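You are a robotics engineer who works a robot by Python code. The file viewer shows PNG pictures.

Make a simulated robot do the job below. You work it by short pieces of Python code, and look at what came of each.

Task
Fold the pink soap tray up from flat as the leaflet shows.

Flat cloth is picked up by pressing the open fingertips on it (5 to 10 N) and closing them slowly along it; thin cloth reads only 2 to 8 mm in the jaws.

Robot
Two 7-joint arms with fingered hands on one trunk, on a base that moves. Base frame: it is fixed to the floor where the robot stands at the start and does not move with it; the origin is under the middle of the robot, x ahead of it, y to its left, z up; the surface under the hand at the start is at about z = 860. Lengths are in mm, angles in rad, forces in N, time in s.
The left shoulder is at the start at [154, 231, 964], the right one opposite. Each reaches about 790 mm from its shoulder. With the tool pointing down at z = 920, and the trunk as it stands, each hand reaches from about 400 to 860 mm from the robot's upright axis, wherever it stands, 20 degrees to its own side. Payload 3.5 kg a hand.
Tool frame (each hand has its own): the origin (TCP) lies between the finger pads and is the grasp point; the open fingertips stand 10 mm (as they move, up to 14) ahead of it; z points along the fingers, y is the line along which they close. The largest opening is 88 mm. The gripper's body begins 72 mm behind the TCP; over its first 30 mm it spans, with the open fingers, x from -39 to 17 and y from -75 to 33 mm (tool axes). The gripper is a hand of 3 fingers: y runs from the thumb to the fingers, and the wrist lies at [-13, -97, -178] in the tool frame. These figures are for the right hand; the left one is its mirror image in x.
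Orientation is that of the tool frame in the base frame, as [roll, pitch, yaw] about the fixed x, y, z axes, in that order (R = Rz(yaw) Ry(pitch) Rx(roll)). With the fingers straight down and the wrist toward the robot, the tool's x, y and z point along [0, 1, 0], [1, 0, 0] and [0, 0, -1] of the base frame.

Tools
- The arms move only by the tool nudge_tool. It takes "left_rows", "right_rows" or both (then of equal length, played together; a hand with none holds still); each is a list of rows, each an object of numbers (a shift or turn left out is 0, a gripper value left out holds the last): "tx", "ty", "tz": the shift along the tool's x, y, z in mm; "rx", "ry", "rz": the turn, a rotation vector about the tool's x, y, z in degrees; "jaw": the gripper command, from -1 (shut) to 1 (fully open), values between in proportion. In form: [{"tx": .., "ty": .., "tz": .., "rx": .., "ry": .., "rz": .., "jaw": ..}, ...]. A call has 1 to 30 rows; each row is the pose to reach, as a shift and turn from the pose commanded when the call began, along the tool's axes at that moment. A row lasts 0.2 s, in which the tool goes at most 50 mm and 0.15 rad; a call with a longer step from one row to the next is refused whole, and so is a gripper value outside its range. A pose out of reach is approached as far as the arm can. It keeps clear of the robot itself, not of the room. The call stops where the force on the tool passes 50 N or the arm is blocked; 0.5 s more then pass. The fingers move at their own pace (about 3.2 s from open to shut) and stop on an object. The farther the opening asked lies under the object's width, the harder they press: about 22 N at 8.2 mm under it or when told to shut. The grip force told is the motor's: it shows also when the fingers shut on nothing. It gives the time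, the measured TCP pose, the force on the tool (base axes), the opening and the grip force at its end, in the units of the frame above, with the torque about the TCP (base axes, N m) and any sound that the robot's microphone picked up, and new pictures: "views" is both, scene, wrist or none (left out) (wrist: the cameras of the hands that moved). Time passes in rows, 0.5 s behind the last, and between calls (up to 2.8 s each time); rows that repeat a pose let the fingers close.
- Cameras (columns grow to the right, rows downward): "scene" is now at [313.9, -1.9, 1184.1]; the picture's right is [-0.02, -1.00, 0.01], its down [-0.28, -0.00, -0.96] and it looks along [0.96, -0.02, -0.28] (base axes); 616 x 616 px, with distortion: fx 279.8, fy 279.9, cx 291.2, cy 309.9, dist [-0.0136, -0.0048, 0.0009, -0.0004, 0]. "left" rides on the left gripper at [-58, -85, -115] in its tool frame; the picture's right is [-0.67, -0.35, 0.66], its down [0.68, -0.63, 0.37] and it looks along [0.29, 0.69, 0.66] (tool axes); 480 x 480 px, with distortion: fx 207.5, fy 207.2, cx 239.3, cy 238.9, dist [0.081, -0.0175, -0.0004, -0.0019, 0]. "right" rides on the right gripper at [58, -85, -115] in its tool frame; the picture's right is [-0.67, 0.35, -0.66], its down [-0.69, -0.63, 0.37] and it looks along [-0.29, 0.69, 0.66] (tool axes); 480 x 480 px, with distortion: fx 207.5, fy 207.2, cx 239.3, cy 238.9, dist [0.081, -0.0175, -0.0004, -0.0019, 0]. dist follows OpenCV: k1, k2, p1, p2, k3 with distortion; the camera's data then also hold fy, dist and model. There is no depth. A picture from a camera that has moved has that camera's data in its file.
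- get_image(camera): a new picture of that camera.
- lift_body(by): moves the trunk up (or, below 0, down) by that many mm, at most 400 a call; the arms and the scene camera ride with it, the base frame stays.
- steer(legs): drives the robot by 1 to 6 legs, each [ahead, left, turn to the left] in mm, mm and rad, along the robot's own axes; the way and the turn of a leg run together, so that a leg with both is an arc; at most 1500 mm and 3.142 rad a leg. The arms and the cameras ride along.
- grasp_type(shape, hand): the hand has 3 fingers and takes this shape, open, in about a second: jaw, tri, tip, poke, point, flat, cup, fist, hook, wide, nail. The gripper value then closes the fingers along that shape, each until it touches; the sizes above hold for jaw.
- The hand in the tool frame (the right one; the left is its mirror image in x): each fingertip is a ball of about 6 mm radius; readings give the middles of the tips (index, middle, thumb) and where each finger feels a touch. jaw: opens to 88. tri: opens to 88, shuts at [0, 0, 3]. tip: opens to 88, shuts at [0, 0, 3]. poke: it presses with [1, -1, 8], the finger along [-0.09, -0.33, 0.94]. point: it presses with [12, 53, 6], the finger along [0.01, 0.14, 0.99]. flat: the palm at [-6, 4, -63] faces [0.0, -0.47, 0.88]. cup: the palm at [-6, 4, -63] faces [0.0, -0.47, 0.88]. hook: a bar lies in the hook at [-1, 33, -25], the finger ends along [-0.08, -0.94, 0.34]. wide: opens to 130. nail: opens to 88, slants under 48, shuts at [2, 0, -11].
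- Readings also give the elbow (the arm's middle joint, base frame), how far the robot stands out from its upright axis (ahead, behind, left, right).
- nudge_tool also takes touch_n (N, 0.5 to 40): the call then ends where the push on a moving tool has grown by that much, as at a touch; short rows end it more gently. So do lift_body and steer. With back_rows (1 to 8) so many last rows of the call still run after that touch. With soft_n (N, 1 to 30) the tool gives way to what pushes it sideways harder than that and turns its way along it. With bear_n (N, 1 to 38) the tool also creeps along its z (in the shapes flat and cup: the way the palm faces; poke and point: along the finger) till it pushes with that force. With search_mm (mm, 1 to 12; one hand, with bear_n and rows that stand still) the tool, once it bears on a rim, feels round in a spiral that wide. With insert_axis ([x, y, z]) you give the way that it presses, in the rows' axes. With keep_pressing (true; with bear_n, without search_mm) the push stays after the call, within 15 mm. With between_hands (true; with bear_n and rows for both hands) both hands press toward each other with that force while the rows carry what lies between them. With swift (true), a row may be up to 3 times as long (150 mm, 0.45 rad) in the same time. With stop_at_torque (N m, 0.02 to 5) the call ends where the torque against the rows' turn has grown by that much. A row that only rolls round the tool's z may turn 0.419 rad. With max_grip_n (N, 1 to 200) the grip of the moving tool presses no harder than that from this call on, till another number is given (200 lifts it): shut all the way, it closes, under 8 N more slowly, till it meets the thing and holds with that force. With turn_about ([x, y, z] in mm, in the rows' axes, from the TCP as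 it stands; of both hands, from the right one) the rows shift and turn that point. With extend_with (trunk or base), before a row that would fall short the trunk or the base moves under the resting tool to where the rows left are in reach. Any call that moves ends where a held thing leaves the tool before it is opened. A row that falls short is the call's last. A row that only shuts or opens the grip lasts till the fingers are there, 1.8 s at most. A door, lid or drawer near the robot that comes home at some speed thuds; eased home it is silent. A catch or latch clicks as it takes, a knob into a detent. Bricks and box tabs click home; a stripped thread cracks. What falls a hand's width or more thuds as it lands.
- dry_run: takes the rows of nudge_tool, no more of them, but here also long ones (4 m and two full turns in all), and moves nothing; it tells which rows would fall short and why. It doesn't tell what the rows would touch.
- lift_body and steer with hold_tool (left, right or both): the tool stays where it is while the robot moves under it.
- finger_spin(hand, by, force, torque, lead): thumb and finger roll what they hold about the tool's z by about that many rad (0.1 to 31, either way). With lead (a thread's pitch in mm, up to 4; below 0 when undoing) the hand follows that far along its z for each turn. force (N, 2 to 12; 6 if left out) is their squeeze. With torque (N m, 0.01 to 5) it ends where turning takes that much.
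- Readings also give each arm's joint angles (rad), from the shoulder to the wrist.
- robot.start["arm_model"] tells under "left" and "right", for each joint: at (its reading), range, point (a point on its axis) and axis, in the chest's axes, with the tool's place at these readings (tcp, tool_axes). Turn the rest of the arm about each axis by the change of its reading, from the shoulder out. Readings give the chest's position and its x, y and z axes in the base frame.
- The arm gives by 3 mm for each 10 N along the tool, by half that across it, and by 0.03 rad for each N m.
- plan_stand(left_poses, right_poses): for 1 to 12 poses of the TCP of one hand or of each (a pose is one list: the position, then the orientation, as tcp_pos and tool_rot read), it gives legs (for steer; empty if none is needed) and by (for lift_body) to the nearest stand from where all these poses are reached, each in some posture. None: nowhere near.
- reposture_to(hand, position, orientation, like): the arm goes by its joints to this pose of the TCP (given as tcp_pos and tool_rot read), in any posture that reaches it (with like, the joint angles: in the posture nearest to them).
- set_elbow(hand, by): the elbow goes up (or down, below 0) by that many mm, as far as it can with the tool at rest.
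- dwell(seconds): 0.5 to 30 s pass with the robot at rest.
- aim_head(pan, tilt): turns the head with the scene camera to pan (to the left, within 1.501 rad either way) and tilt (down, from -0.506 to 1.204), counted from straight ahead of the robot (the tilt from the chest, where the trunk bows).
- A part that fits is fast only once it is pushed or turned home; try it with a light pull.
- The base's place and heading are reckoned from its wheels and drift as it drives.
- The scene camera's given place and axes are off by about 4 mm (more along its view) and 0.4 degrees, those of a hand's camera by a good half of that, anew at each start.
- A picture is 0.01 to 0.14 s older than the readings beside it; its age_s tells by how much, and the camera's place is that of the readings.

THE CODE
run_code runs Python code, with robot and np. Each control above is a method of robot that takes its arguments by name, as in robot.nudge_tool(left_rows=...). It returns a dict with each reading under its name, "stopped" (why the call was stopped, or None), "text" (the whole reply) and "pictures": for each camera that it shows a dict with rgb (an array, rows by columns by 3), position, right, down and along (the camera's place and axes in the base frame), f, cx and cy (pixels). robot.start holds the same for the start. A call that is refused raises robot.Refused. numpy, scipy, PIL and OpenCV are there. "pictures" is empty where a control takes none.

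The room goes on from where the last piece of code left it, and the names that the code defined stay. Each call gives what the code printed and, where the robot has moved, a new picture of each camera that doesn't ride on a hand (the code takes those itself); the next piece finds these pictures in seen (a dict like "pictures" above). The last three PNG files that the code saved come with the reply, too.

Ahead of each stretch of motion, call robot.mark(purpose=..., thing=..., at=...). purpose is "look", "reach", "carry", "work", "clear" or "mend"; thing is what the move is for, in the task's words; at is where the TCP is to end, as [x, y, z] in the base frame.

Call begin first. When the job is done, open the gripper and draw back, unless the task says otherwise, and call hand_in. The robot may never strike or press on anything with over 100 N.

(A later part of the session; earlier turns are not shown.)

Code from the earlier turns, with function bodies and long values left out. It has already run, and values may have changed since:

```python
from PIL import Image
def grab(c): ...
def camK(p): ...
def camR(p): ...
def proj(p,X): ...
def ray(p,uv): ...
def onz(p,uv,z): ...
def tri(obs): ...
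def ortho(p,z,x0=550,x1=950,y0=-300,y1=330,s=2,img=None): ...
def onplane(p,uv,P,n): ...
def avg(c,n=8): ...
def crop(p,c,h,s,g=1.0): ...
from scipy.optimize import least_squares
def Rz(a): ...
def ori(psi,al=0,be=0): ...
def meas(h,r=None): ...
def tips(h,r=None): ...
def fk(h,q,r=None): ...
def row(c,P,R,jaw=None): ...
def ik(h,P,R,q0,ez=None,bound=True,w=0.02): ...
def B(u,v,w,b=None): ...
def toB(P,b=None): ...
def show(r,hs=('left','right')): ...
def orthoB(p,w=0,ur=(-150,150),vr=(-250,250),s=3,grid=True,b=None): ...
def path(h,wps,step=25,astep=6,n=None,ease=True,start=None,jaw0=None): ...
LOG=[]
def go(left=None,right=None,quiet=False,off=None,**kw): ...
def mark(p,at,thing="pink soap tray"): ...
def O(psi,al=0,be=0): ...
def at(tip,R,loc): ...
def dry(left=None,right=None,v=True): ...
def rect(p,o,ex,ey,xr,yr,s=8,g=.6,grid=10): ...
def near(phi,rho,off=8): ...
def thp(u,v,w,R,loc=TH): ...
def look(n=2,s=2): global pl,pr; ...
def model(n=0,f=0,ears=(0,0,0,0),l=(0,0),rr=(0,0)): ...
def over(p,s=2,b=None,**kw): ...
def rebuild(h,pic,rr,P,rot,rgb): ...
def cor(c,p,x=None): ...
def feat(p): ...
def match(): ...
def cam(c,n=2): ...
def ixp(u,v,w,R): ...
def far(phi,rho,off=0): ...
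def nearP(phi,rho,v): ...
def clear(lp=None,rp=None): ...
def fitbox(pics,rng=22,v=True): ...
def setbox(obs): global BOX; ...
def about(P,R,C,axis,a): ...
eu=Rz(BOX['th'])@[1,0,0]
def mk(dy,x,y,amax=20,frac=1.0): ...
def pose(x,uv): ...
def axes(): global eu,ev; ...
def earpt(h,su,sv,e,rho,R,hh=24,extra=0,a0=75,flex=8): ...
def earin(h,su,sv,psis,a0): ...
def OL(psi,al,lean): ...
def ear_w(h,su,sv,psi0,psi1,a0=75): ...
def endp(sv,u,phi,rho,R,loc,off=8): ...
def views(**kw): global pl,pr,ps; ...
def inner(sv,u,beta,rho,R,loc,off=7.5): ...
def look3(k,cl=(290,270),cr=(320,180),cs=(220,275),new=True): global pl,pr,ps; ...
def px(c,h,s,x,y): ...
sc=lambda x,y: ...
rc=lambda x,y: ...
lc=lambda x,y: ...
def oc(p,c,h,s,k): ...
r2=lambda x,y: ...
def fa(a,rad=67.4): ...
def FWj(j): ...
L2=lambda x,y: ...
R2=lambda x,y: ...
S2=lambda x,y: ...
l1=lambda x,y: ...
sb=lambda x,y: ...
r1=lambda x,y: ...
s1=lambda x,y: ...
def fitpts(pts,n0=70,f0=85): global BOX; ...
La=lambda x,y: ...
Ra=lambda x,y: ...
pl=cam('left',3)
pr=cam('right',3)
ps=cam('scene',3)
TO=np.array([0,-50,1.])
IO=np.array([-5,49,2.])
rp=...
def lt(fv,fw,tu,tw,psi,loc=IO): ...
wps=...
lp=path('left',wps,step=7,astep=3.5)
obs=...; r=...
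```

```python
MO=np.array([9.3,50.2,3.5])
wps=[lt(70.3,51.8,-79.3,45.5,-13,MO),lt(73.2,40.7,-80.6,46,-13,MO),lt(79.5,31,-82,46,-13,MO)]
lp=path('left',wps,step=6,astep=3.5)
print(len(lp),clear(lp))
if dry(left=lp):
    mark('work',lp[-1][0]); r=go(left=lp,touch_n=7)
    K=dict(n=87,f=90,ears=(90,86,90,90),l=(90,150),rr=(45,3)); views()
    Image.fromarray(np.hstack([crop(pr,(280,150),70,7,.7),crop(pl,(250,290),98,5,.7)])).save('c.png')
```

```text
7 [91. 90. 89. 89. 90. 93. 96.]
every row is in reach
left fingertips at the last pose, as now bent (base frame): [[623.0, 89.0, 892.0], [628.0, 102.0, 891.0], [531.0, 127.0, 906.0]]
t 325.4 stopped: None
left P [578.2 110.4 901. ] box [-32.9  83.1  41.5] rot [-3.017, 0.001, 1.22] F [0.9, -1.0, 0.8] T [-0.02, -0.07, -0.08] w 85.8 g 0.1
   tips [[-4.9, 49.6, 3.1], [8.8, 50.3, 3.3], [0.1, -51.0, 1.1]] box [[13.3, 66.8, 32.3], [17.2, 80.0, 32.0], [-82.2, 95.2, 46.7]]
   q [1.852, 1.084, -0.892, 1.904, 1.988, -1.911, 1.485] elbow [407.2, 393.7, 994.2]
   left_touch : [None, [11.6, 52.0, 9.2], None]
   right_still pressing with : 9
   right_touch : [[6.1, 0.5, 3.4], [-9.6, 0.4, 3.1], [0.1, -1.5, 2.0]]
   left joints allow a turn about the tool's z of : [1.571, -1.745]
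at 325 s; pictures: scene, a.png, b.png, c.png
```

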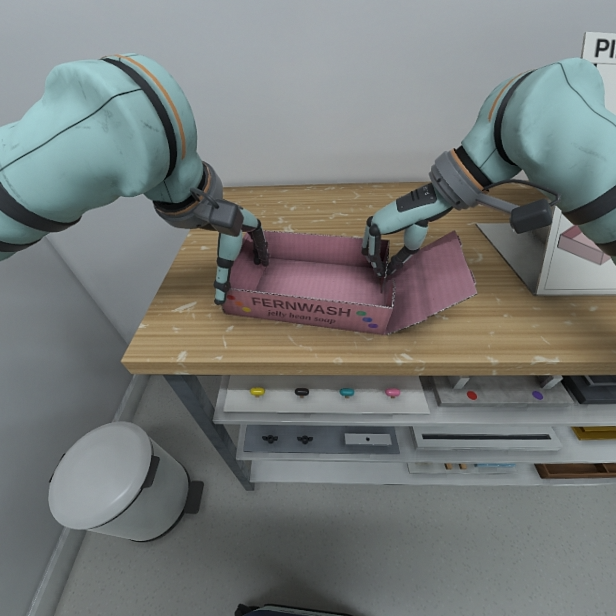

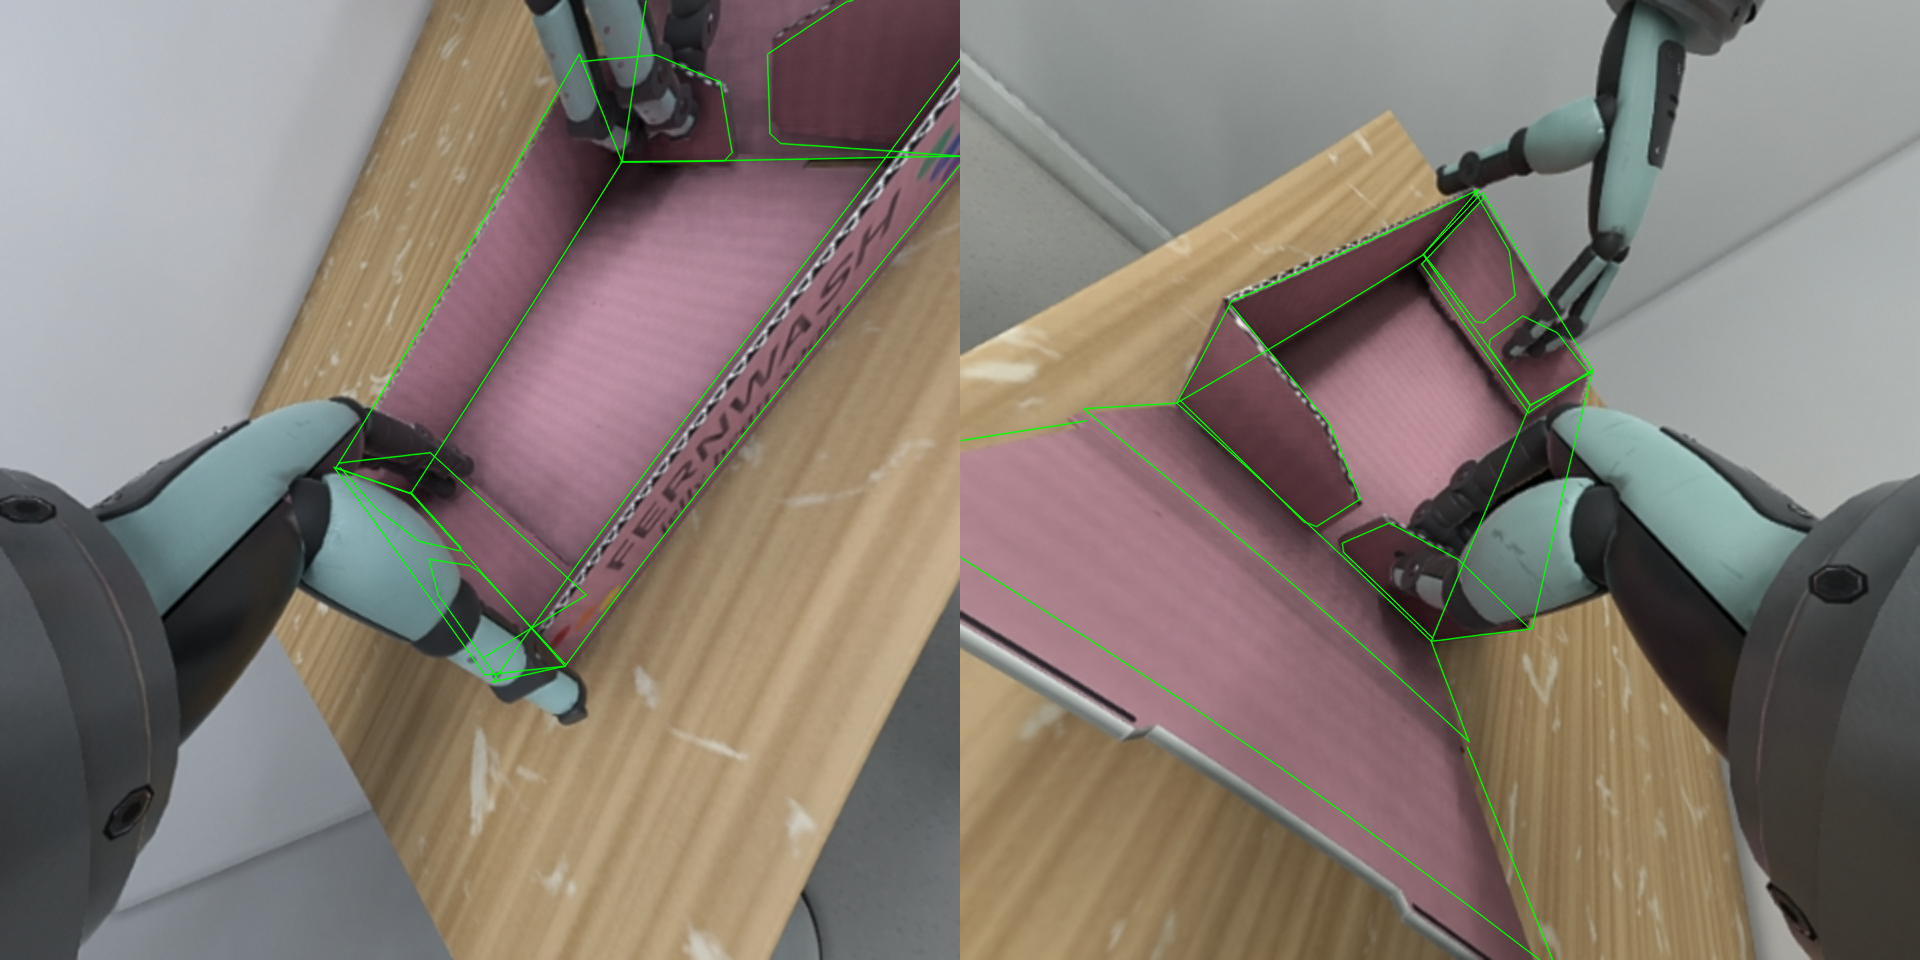

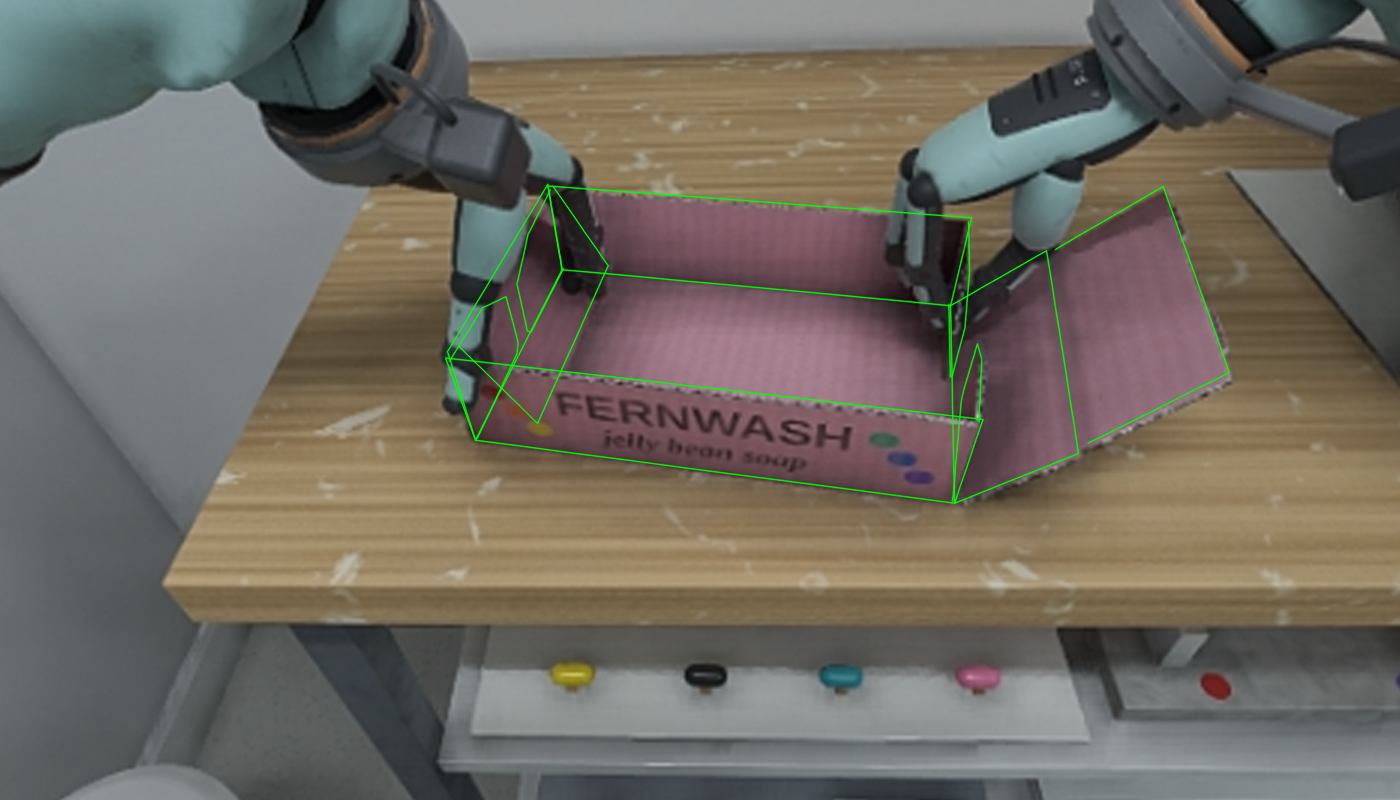

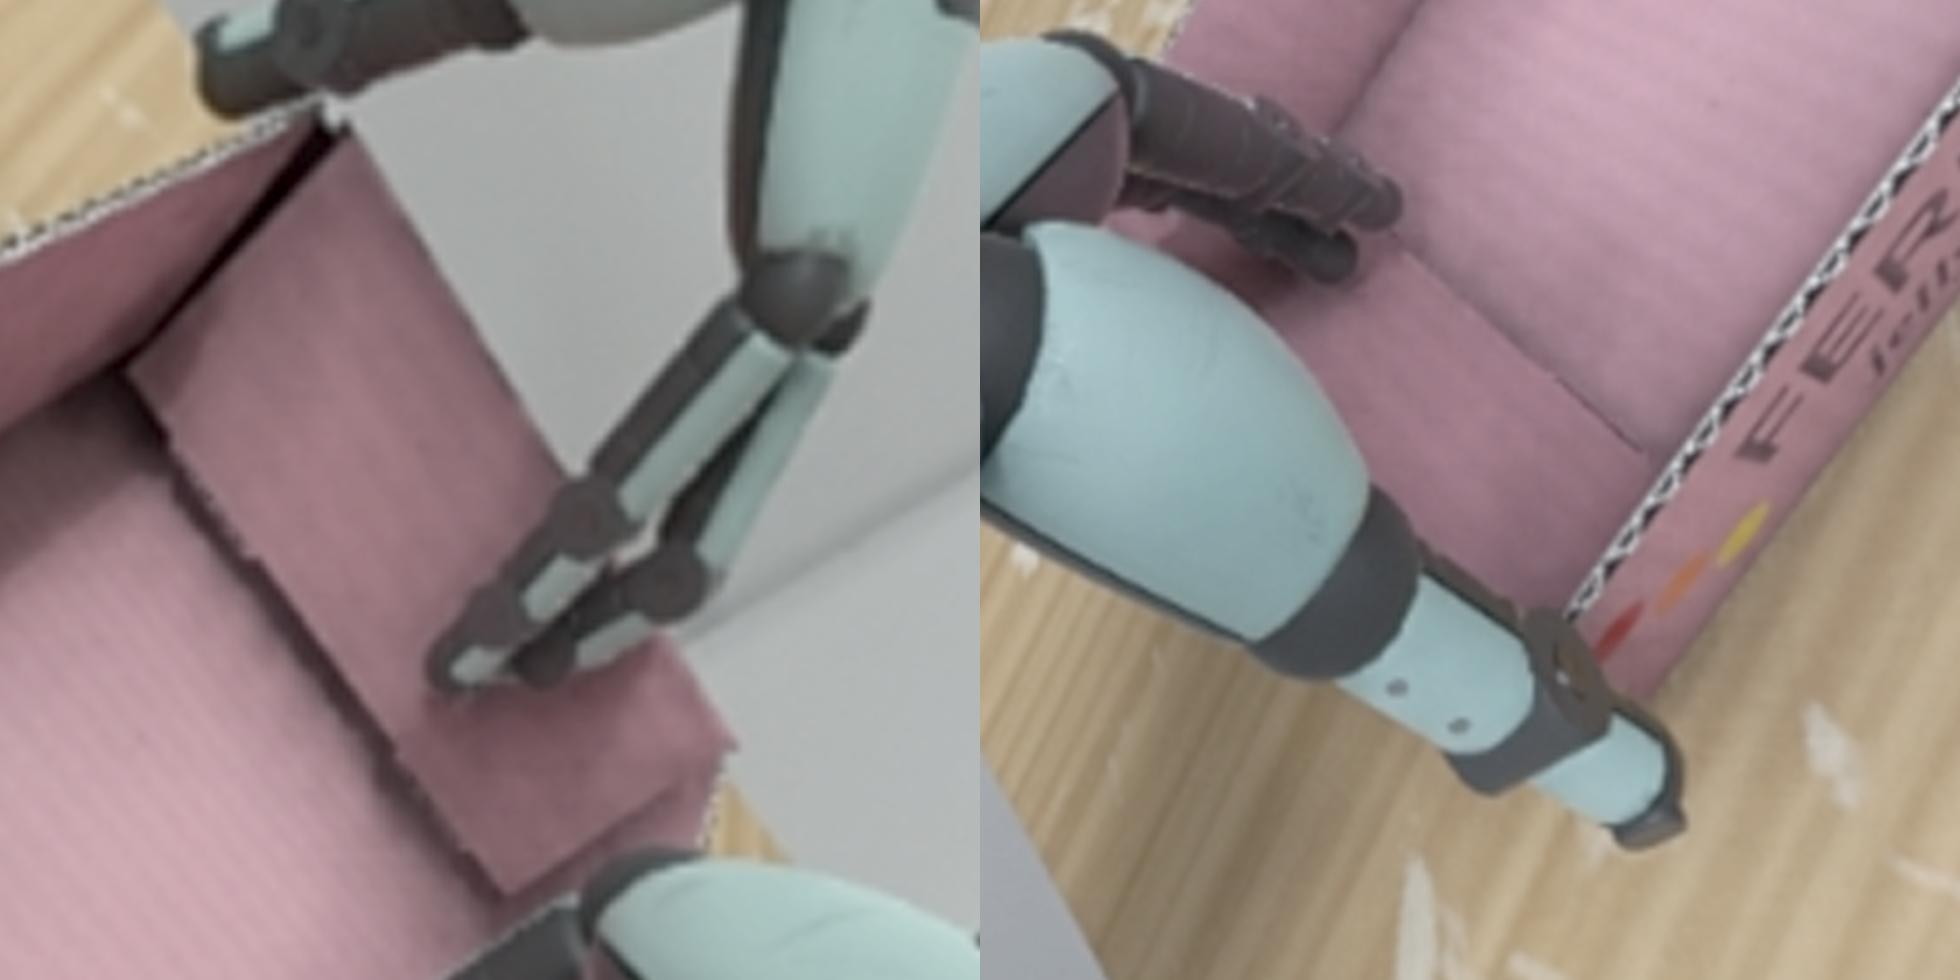

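```python
Mj=lambda j:np.array([9,(44*(j+1)+12)/2,3.2])
N=17; lp=[]
for i in range(1,N+1):
    x=i/N; xe=x-0.3*np.sin(2*np.pi*x)/(2*np.pi)
    psi=-13.7-76.3*xe; al=np.interp(xe,[0,0.08,0.25,1],[7.2,11,12,2])
    jc=float(np.clip(1-0.1*(i-3),-0.2,1)); ja=float(np.clip(1-0.1*(i-3.5),-0.2,1))
    lp.append(thp(17-3*xe,80,32-2*xe,O(psi,al),Mj(ja))+(jc,))
    print(round(psi),toB(lp[-1][0]+lp[-1][1]@np.array([0,-Mj(ja)[1],2])).round(0),end='; ')
print(clear(lp))
if dry(left=lp):
    mark('work',lp[-1][0]); r=go(left=lp)
    views()
    Image.fromarray(np.hstack([crop(pr,(280,150),70,7,.7),crop(pl,(270,250),98,5,.7)])).save('c.png')
```

```text
-17 [-80. 100.  49.]; -20 [-78. 105.  52.]; -24 [-76. 111.  53.]; -28 [-72. 117.  53.]; -33 [-65. 122.  52.]; -38 [-58. 126.  50.]; -43 [-51. 130.  47.]; -49 [-43. 134.  45.]; -55 [-35. 136.  43.]; -61 [-27. 137.  41.]; -66 [-20. 137.  39.]; -71 [-14. 136.  37.]; -76 [ -8. 134.  36.]; -80 [ -4. 131.  35.]; -83 [ -0. 128.  34.]; -87 [  3. 127.  33.]; -90 [  5. 127.  33.]; [96. 96. 97. 97. 96. 95. 94. 93. 92. 90. 89. 87. 86. 84. 83. 82. 83.]
every row is in reach
left fingertips at the last pose, as now bent (base frame): [[608.0, 77.0, 889.0], [622.0, 76.0, 888.0], [624.0, 177.0, 894.0]]
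t 329.2 stopped: None
left P [617.6 125.3 894.3] box [  4.5 102.3  34.8] rot [-3.102, 0.006, -0.103] F [-1.8, -0.2, 1.1] T [-0.03, -0.02, -0.02] w 35.8 g 0.0
   tips [[-5.1, 24.1, 3.3], [8.6, 24.2, 2.9], [-1.0, -23.6, 2.2]] box [[-0.4, 78.3, 30.6], [13.3, 78.3, 30.9], [3.3, 126.0, 33.5]]
   q [1.688, 0.848, -0.562, 1.328, 2.512, -2.142, -0.038] elbow [431.9, 357.1, 938.2]
   left_touch : [[-5.4, 18.9, 6.1], [9.4, 19.4, 6.1], None]
   right_still pressing with : 9
   right_touch : [[6.0, -0.6, 3.1], [-8.1, -0.7, 3.0], [1.2, -2.2, 2.2]]
   left joints allow a turn about the tool's z of : [0.349, -3.142]
at 329 s; pictures: scene, a.png, b.png, c.png
```

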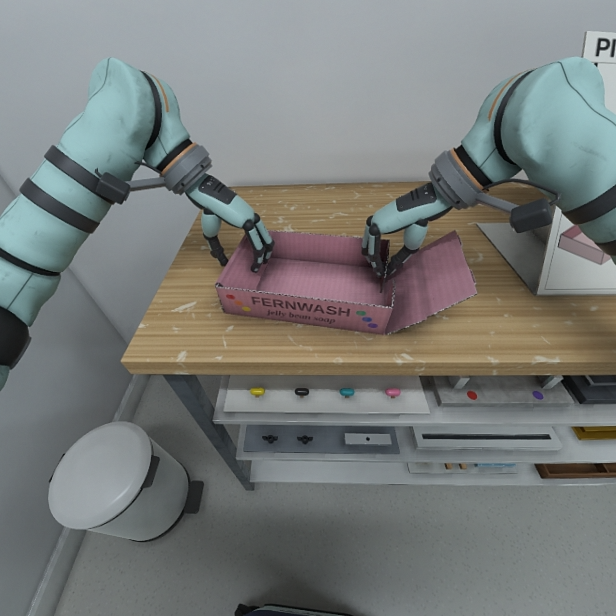

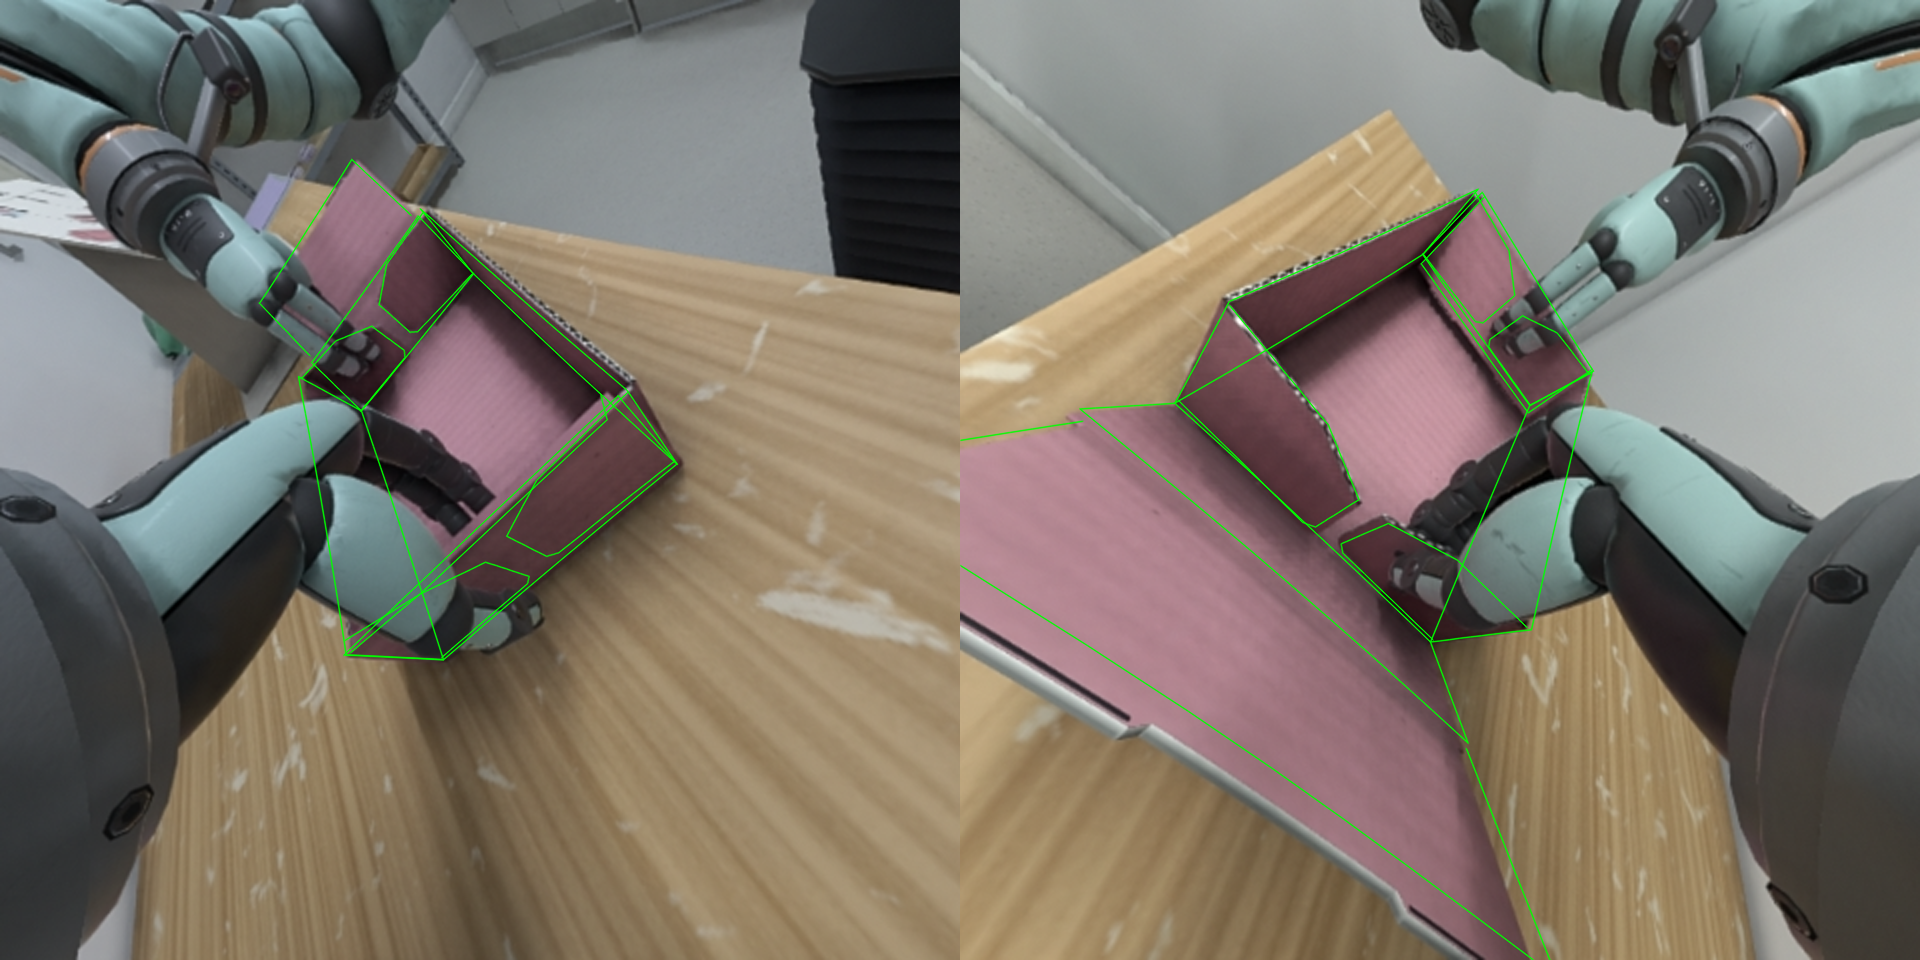

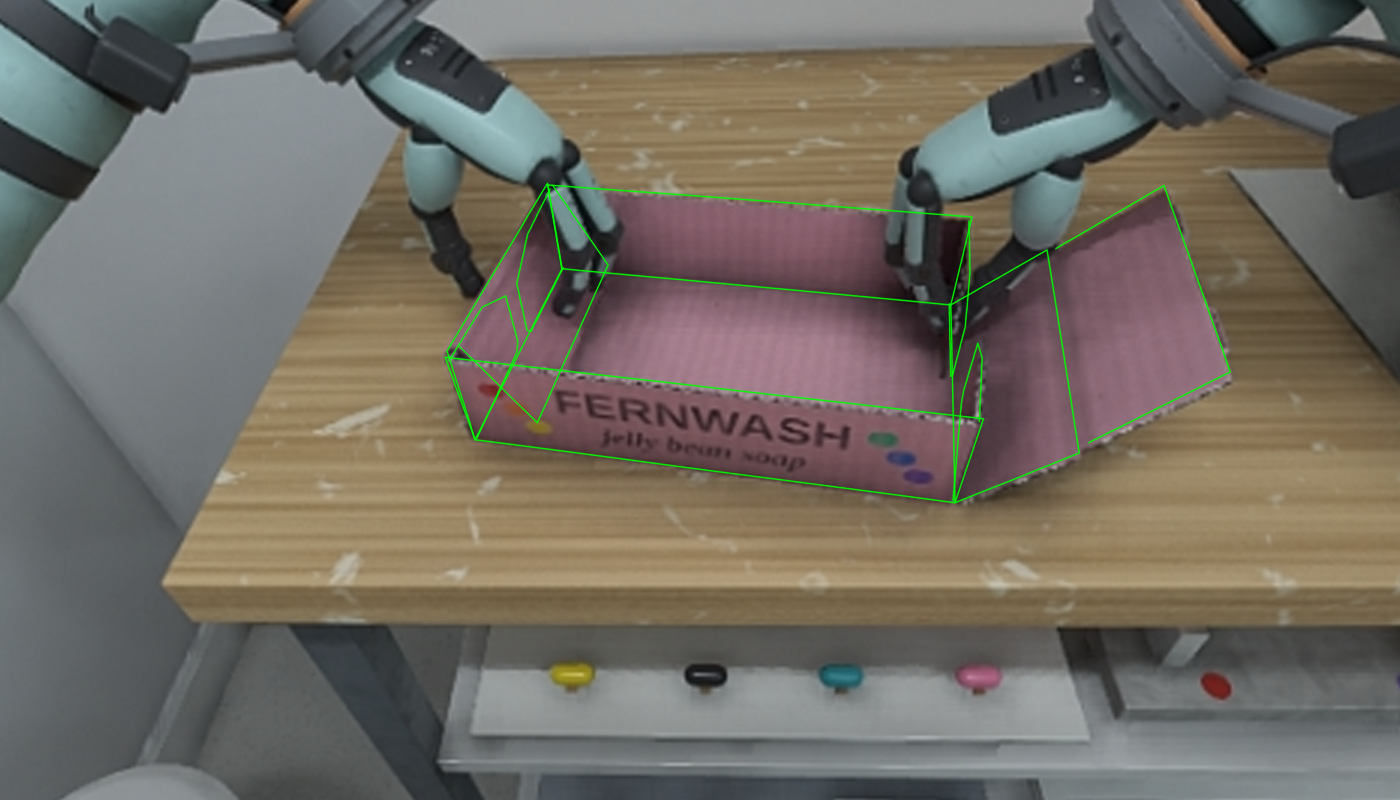

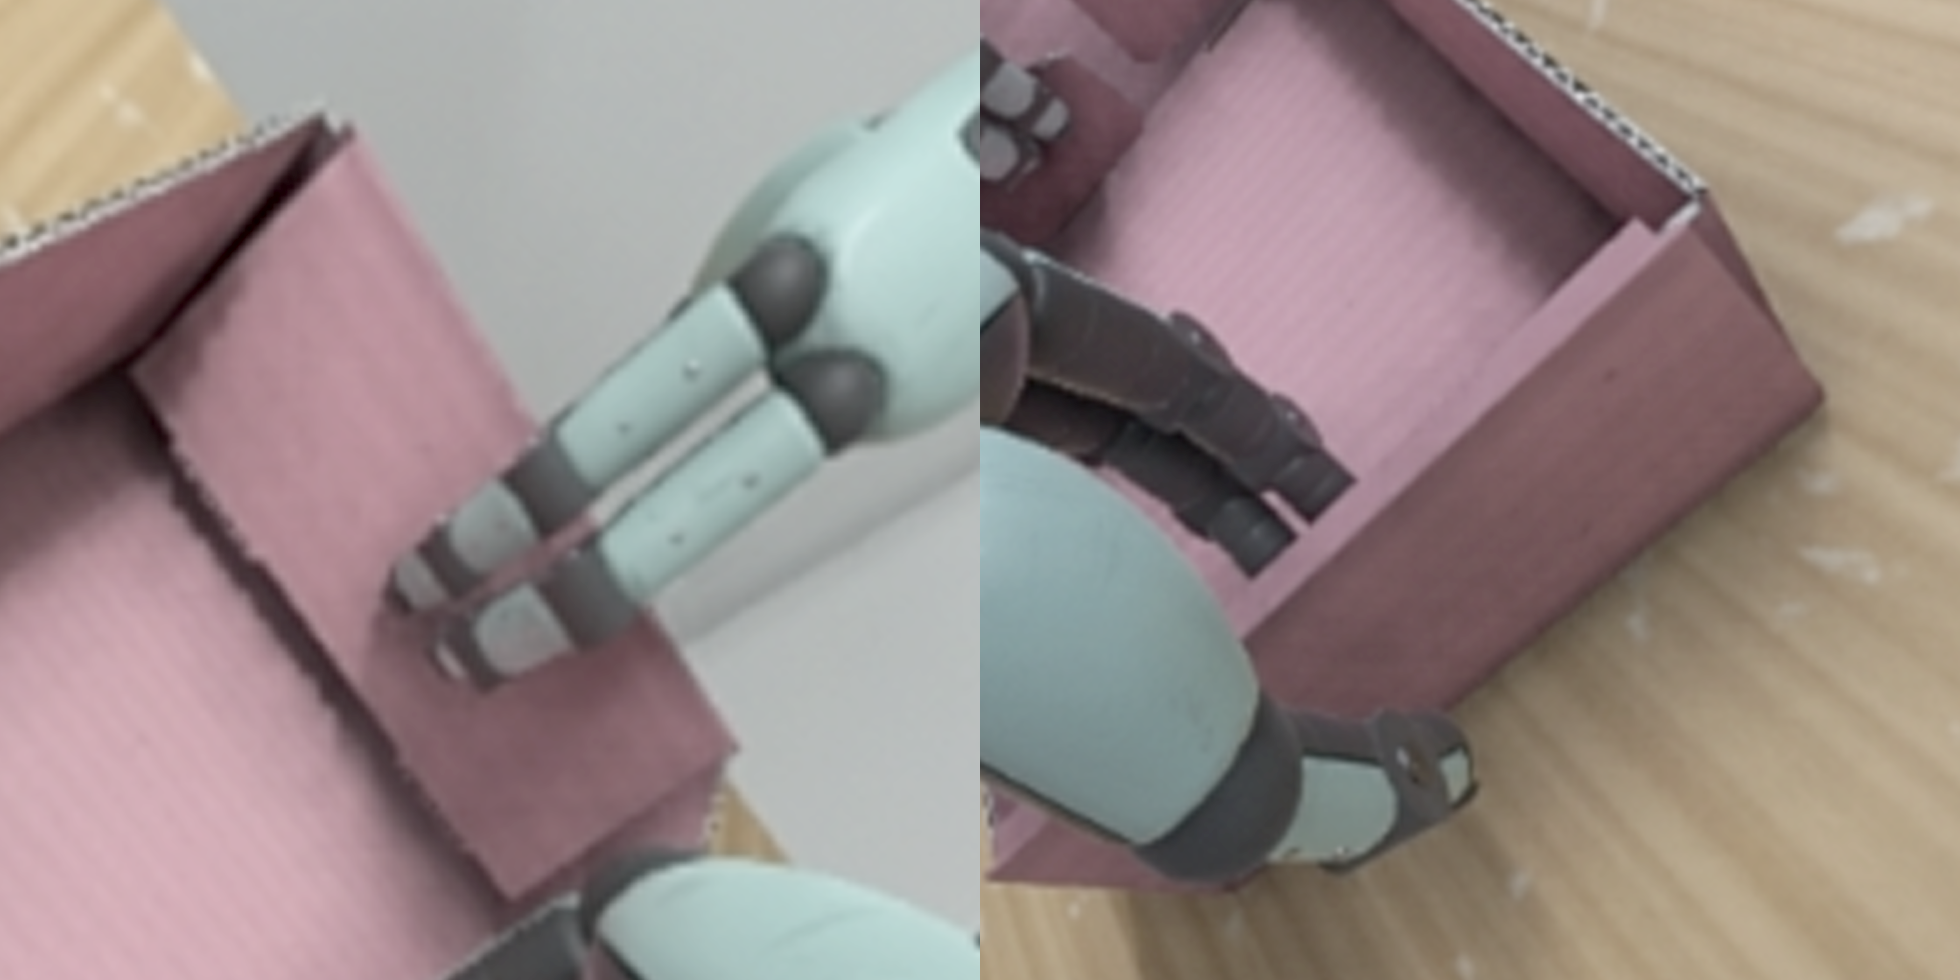

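```python
lp=[(B(4.5,102.3+0.7*min(i/6,1),34.8-2*min(i/6,1)),O(-90,2),max(-1,-0.2-0.115*i)) for i in range(1,10)]
mark('work',lp[-1][0]); r=go(left=lp); print(r['text'][-300:])
K['l']=(90,180); views()
Image.fromarray(np.hstack([crop(pr,(280,150),70,7,.7),crop(pl,(270,250),98,5,.7)])).save('c.png')
```

```text
t 332.9 stopped: None
left P [619.4 126.6 891.5] box [  6.2 103.8  32. ] rot [-3.108, -0.003, -0.113] F [-0.2, 1.3, 1.0] T [-0.07, 0.0, 0.03] w 11.3 g 21.5
   tips [[-6.1, 10.2, 2.7], [8.9, 10.7, 2.5], [-0.4, -7.8, 1.0]] box [[0.1, 93.7, 28.9], [15.1, 93.2, 29.2], [5.8, 111.7, 31.3]]
   q [1.677, 0.848, -0.552, 1.328, 2.503, -2.136, -0.059] elbow [430.6, 356.0, 933.7]
   left_mean force : [-0.17, -1.38, 0.95]
   left_touch : [[-5.8, 7.0, 2.3], [9.7, 6.6, 3.9], [-1.2, -3.3, 1.3]]
   right_mean force : [0.12, 0.55, 9.71]
   right_still pressing with : 9
   right_touch : [[6.2, 0.1, 3.2], [-8.5, -1.1, 2.9], [0.5, -1.6, 2.0]]
   left joints allow a turn about the tool's z of : [0.349, -3.142]
z of: [0.349, -3.142]
trunk travel left (down, up): [-57.0, 398.0]
robot x, y, heading: [1.3, -0.8, -0.002]
stands out: [695.0, 246.0, 434.0, 439.0]
chest position: [95.4, 0.8, 956.1]
chest axes: [[0.9142, -0.0001, -0.4054], [0.0, 1.0, -0.0002], [0.4054, 0.0002, 0.9142]]
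head pan, tilt: [0.098, 0.4]
at 333 s; pictures: scene, a.png, b.png, c.png
```

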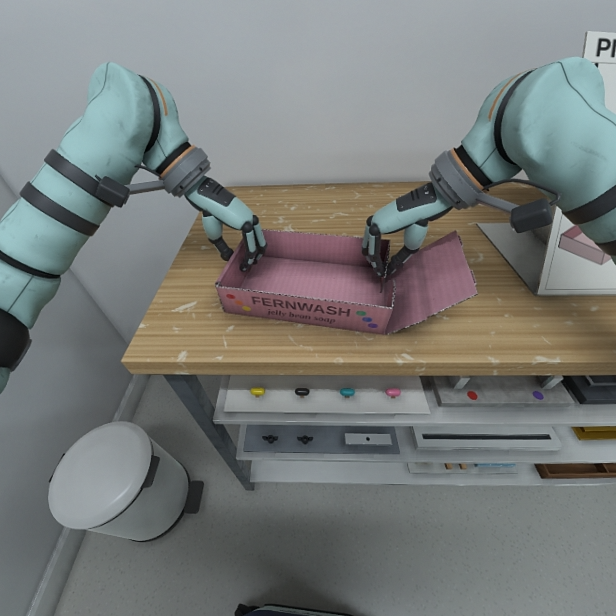

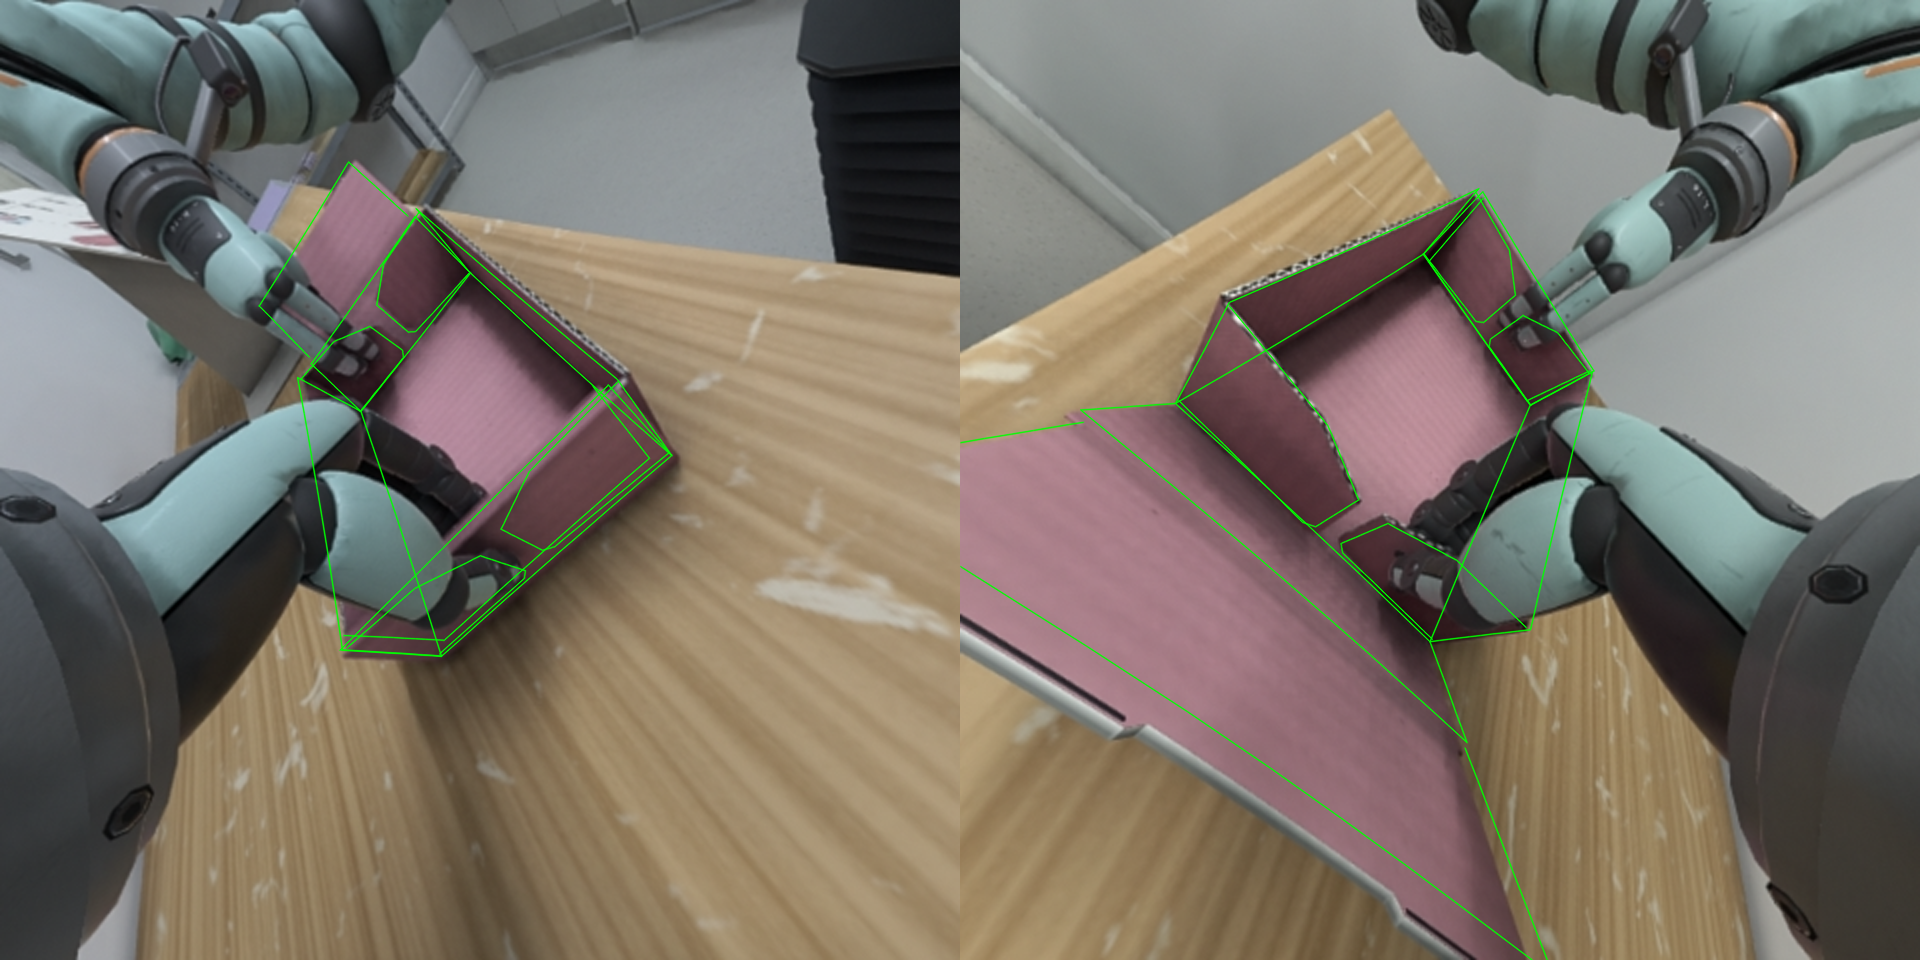

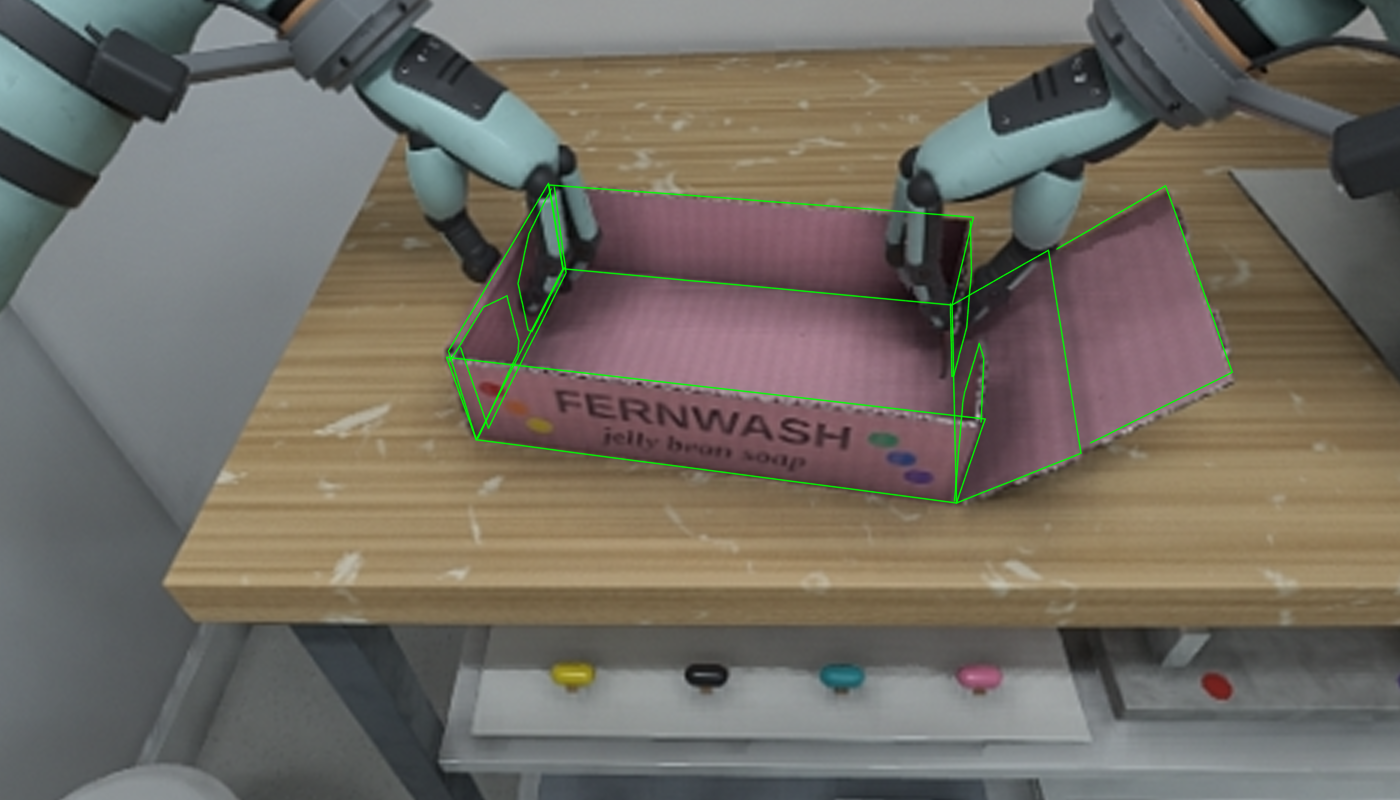

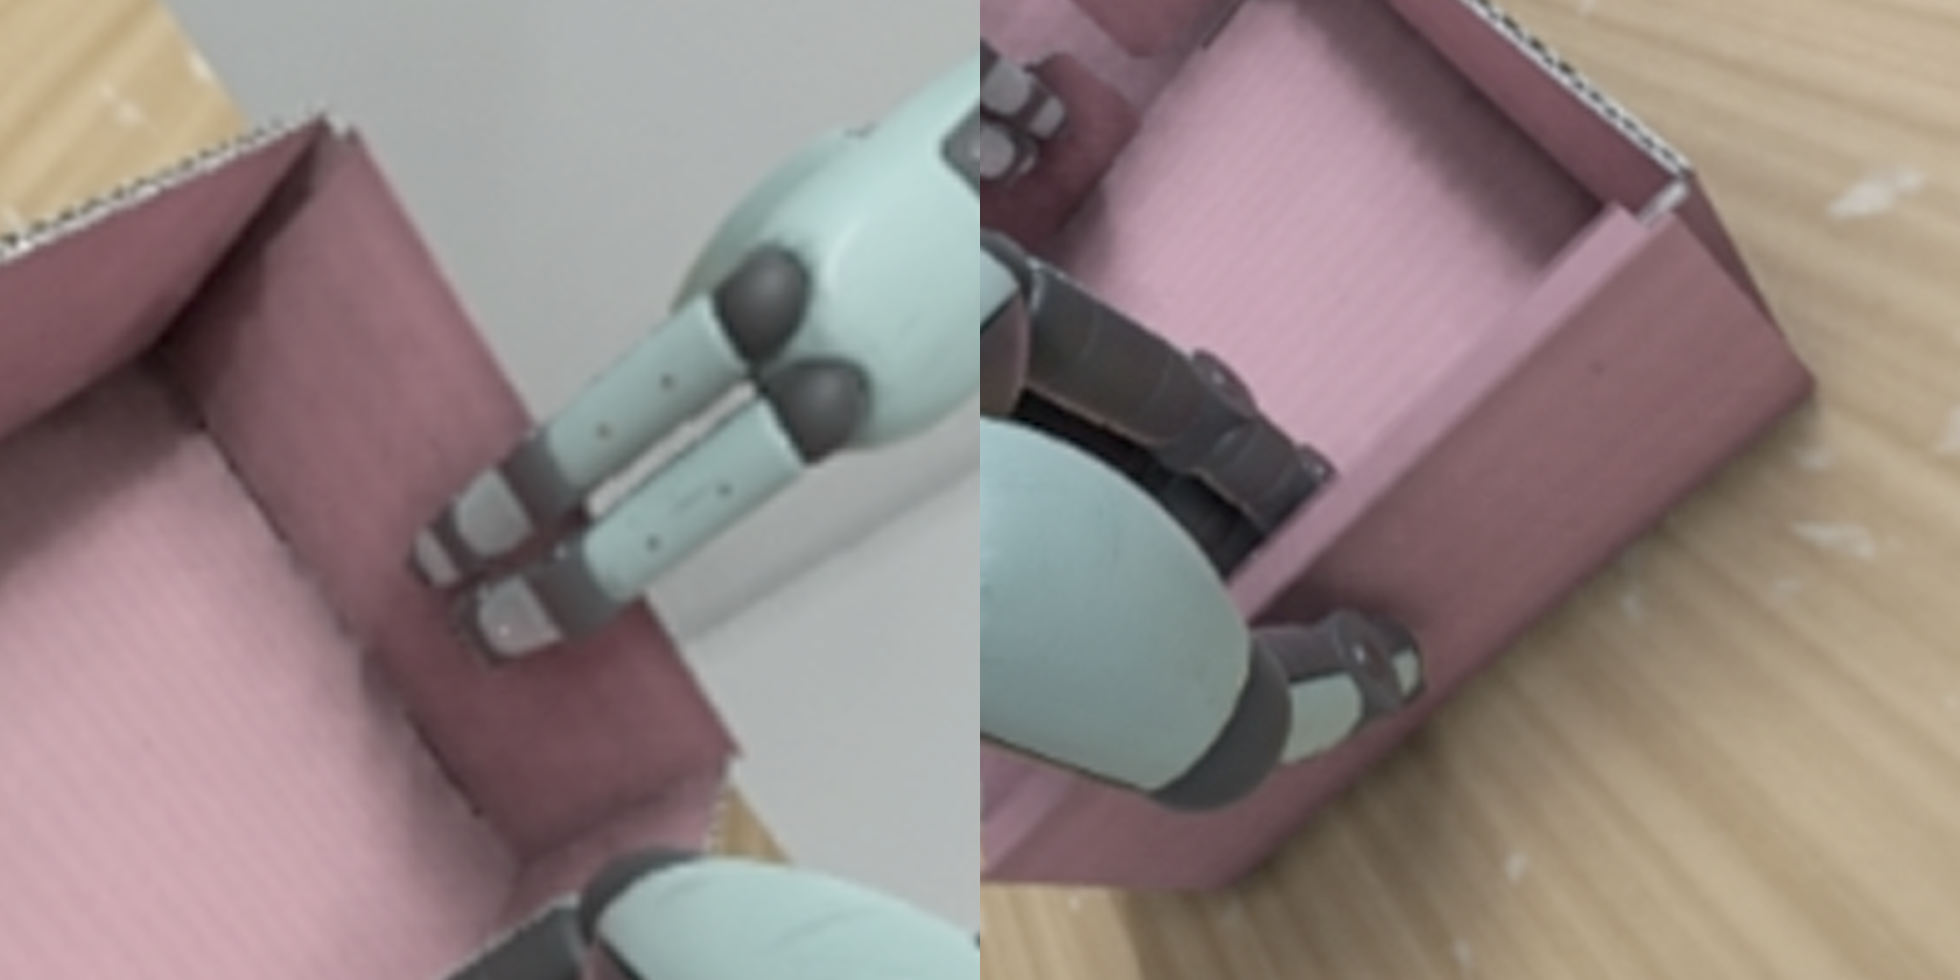

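```python
pl=cam('left',4);pr=cam('right',6);ps=cam('scene',6)
Image.fromarray(np.hstack([crop(pr,(257,165),45,11,.6),crop(ps,(240,280),35,990/70,.6)[:990]])).save('a.png')
Image.fromarray(np.hstack([orthoB(p,2.0,(-75,75),(70,125),s=6,grid=True) for p in(pr,ps)]+[orthoB(p,54.0,(-75,75),(70,125),s=6,grid=True) for p in(pl,ps)])).save('b.png')
Image.fromarray(crop(pl,(305,200),30,14,.7)).save('c.png')
print([ (r_['t'],[k for k in r_ if 'sound' in k or 'hear' in k or 'click' in k]) for r_ in LOG if 'click' in r_['text'] or 'sound' in r_['text']])
```

```text
[]
at 333 s; pictures: a.png, b.png, c.png
```

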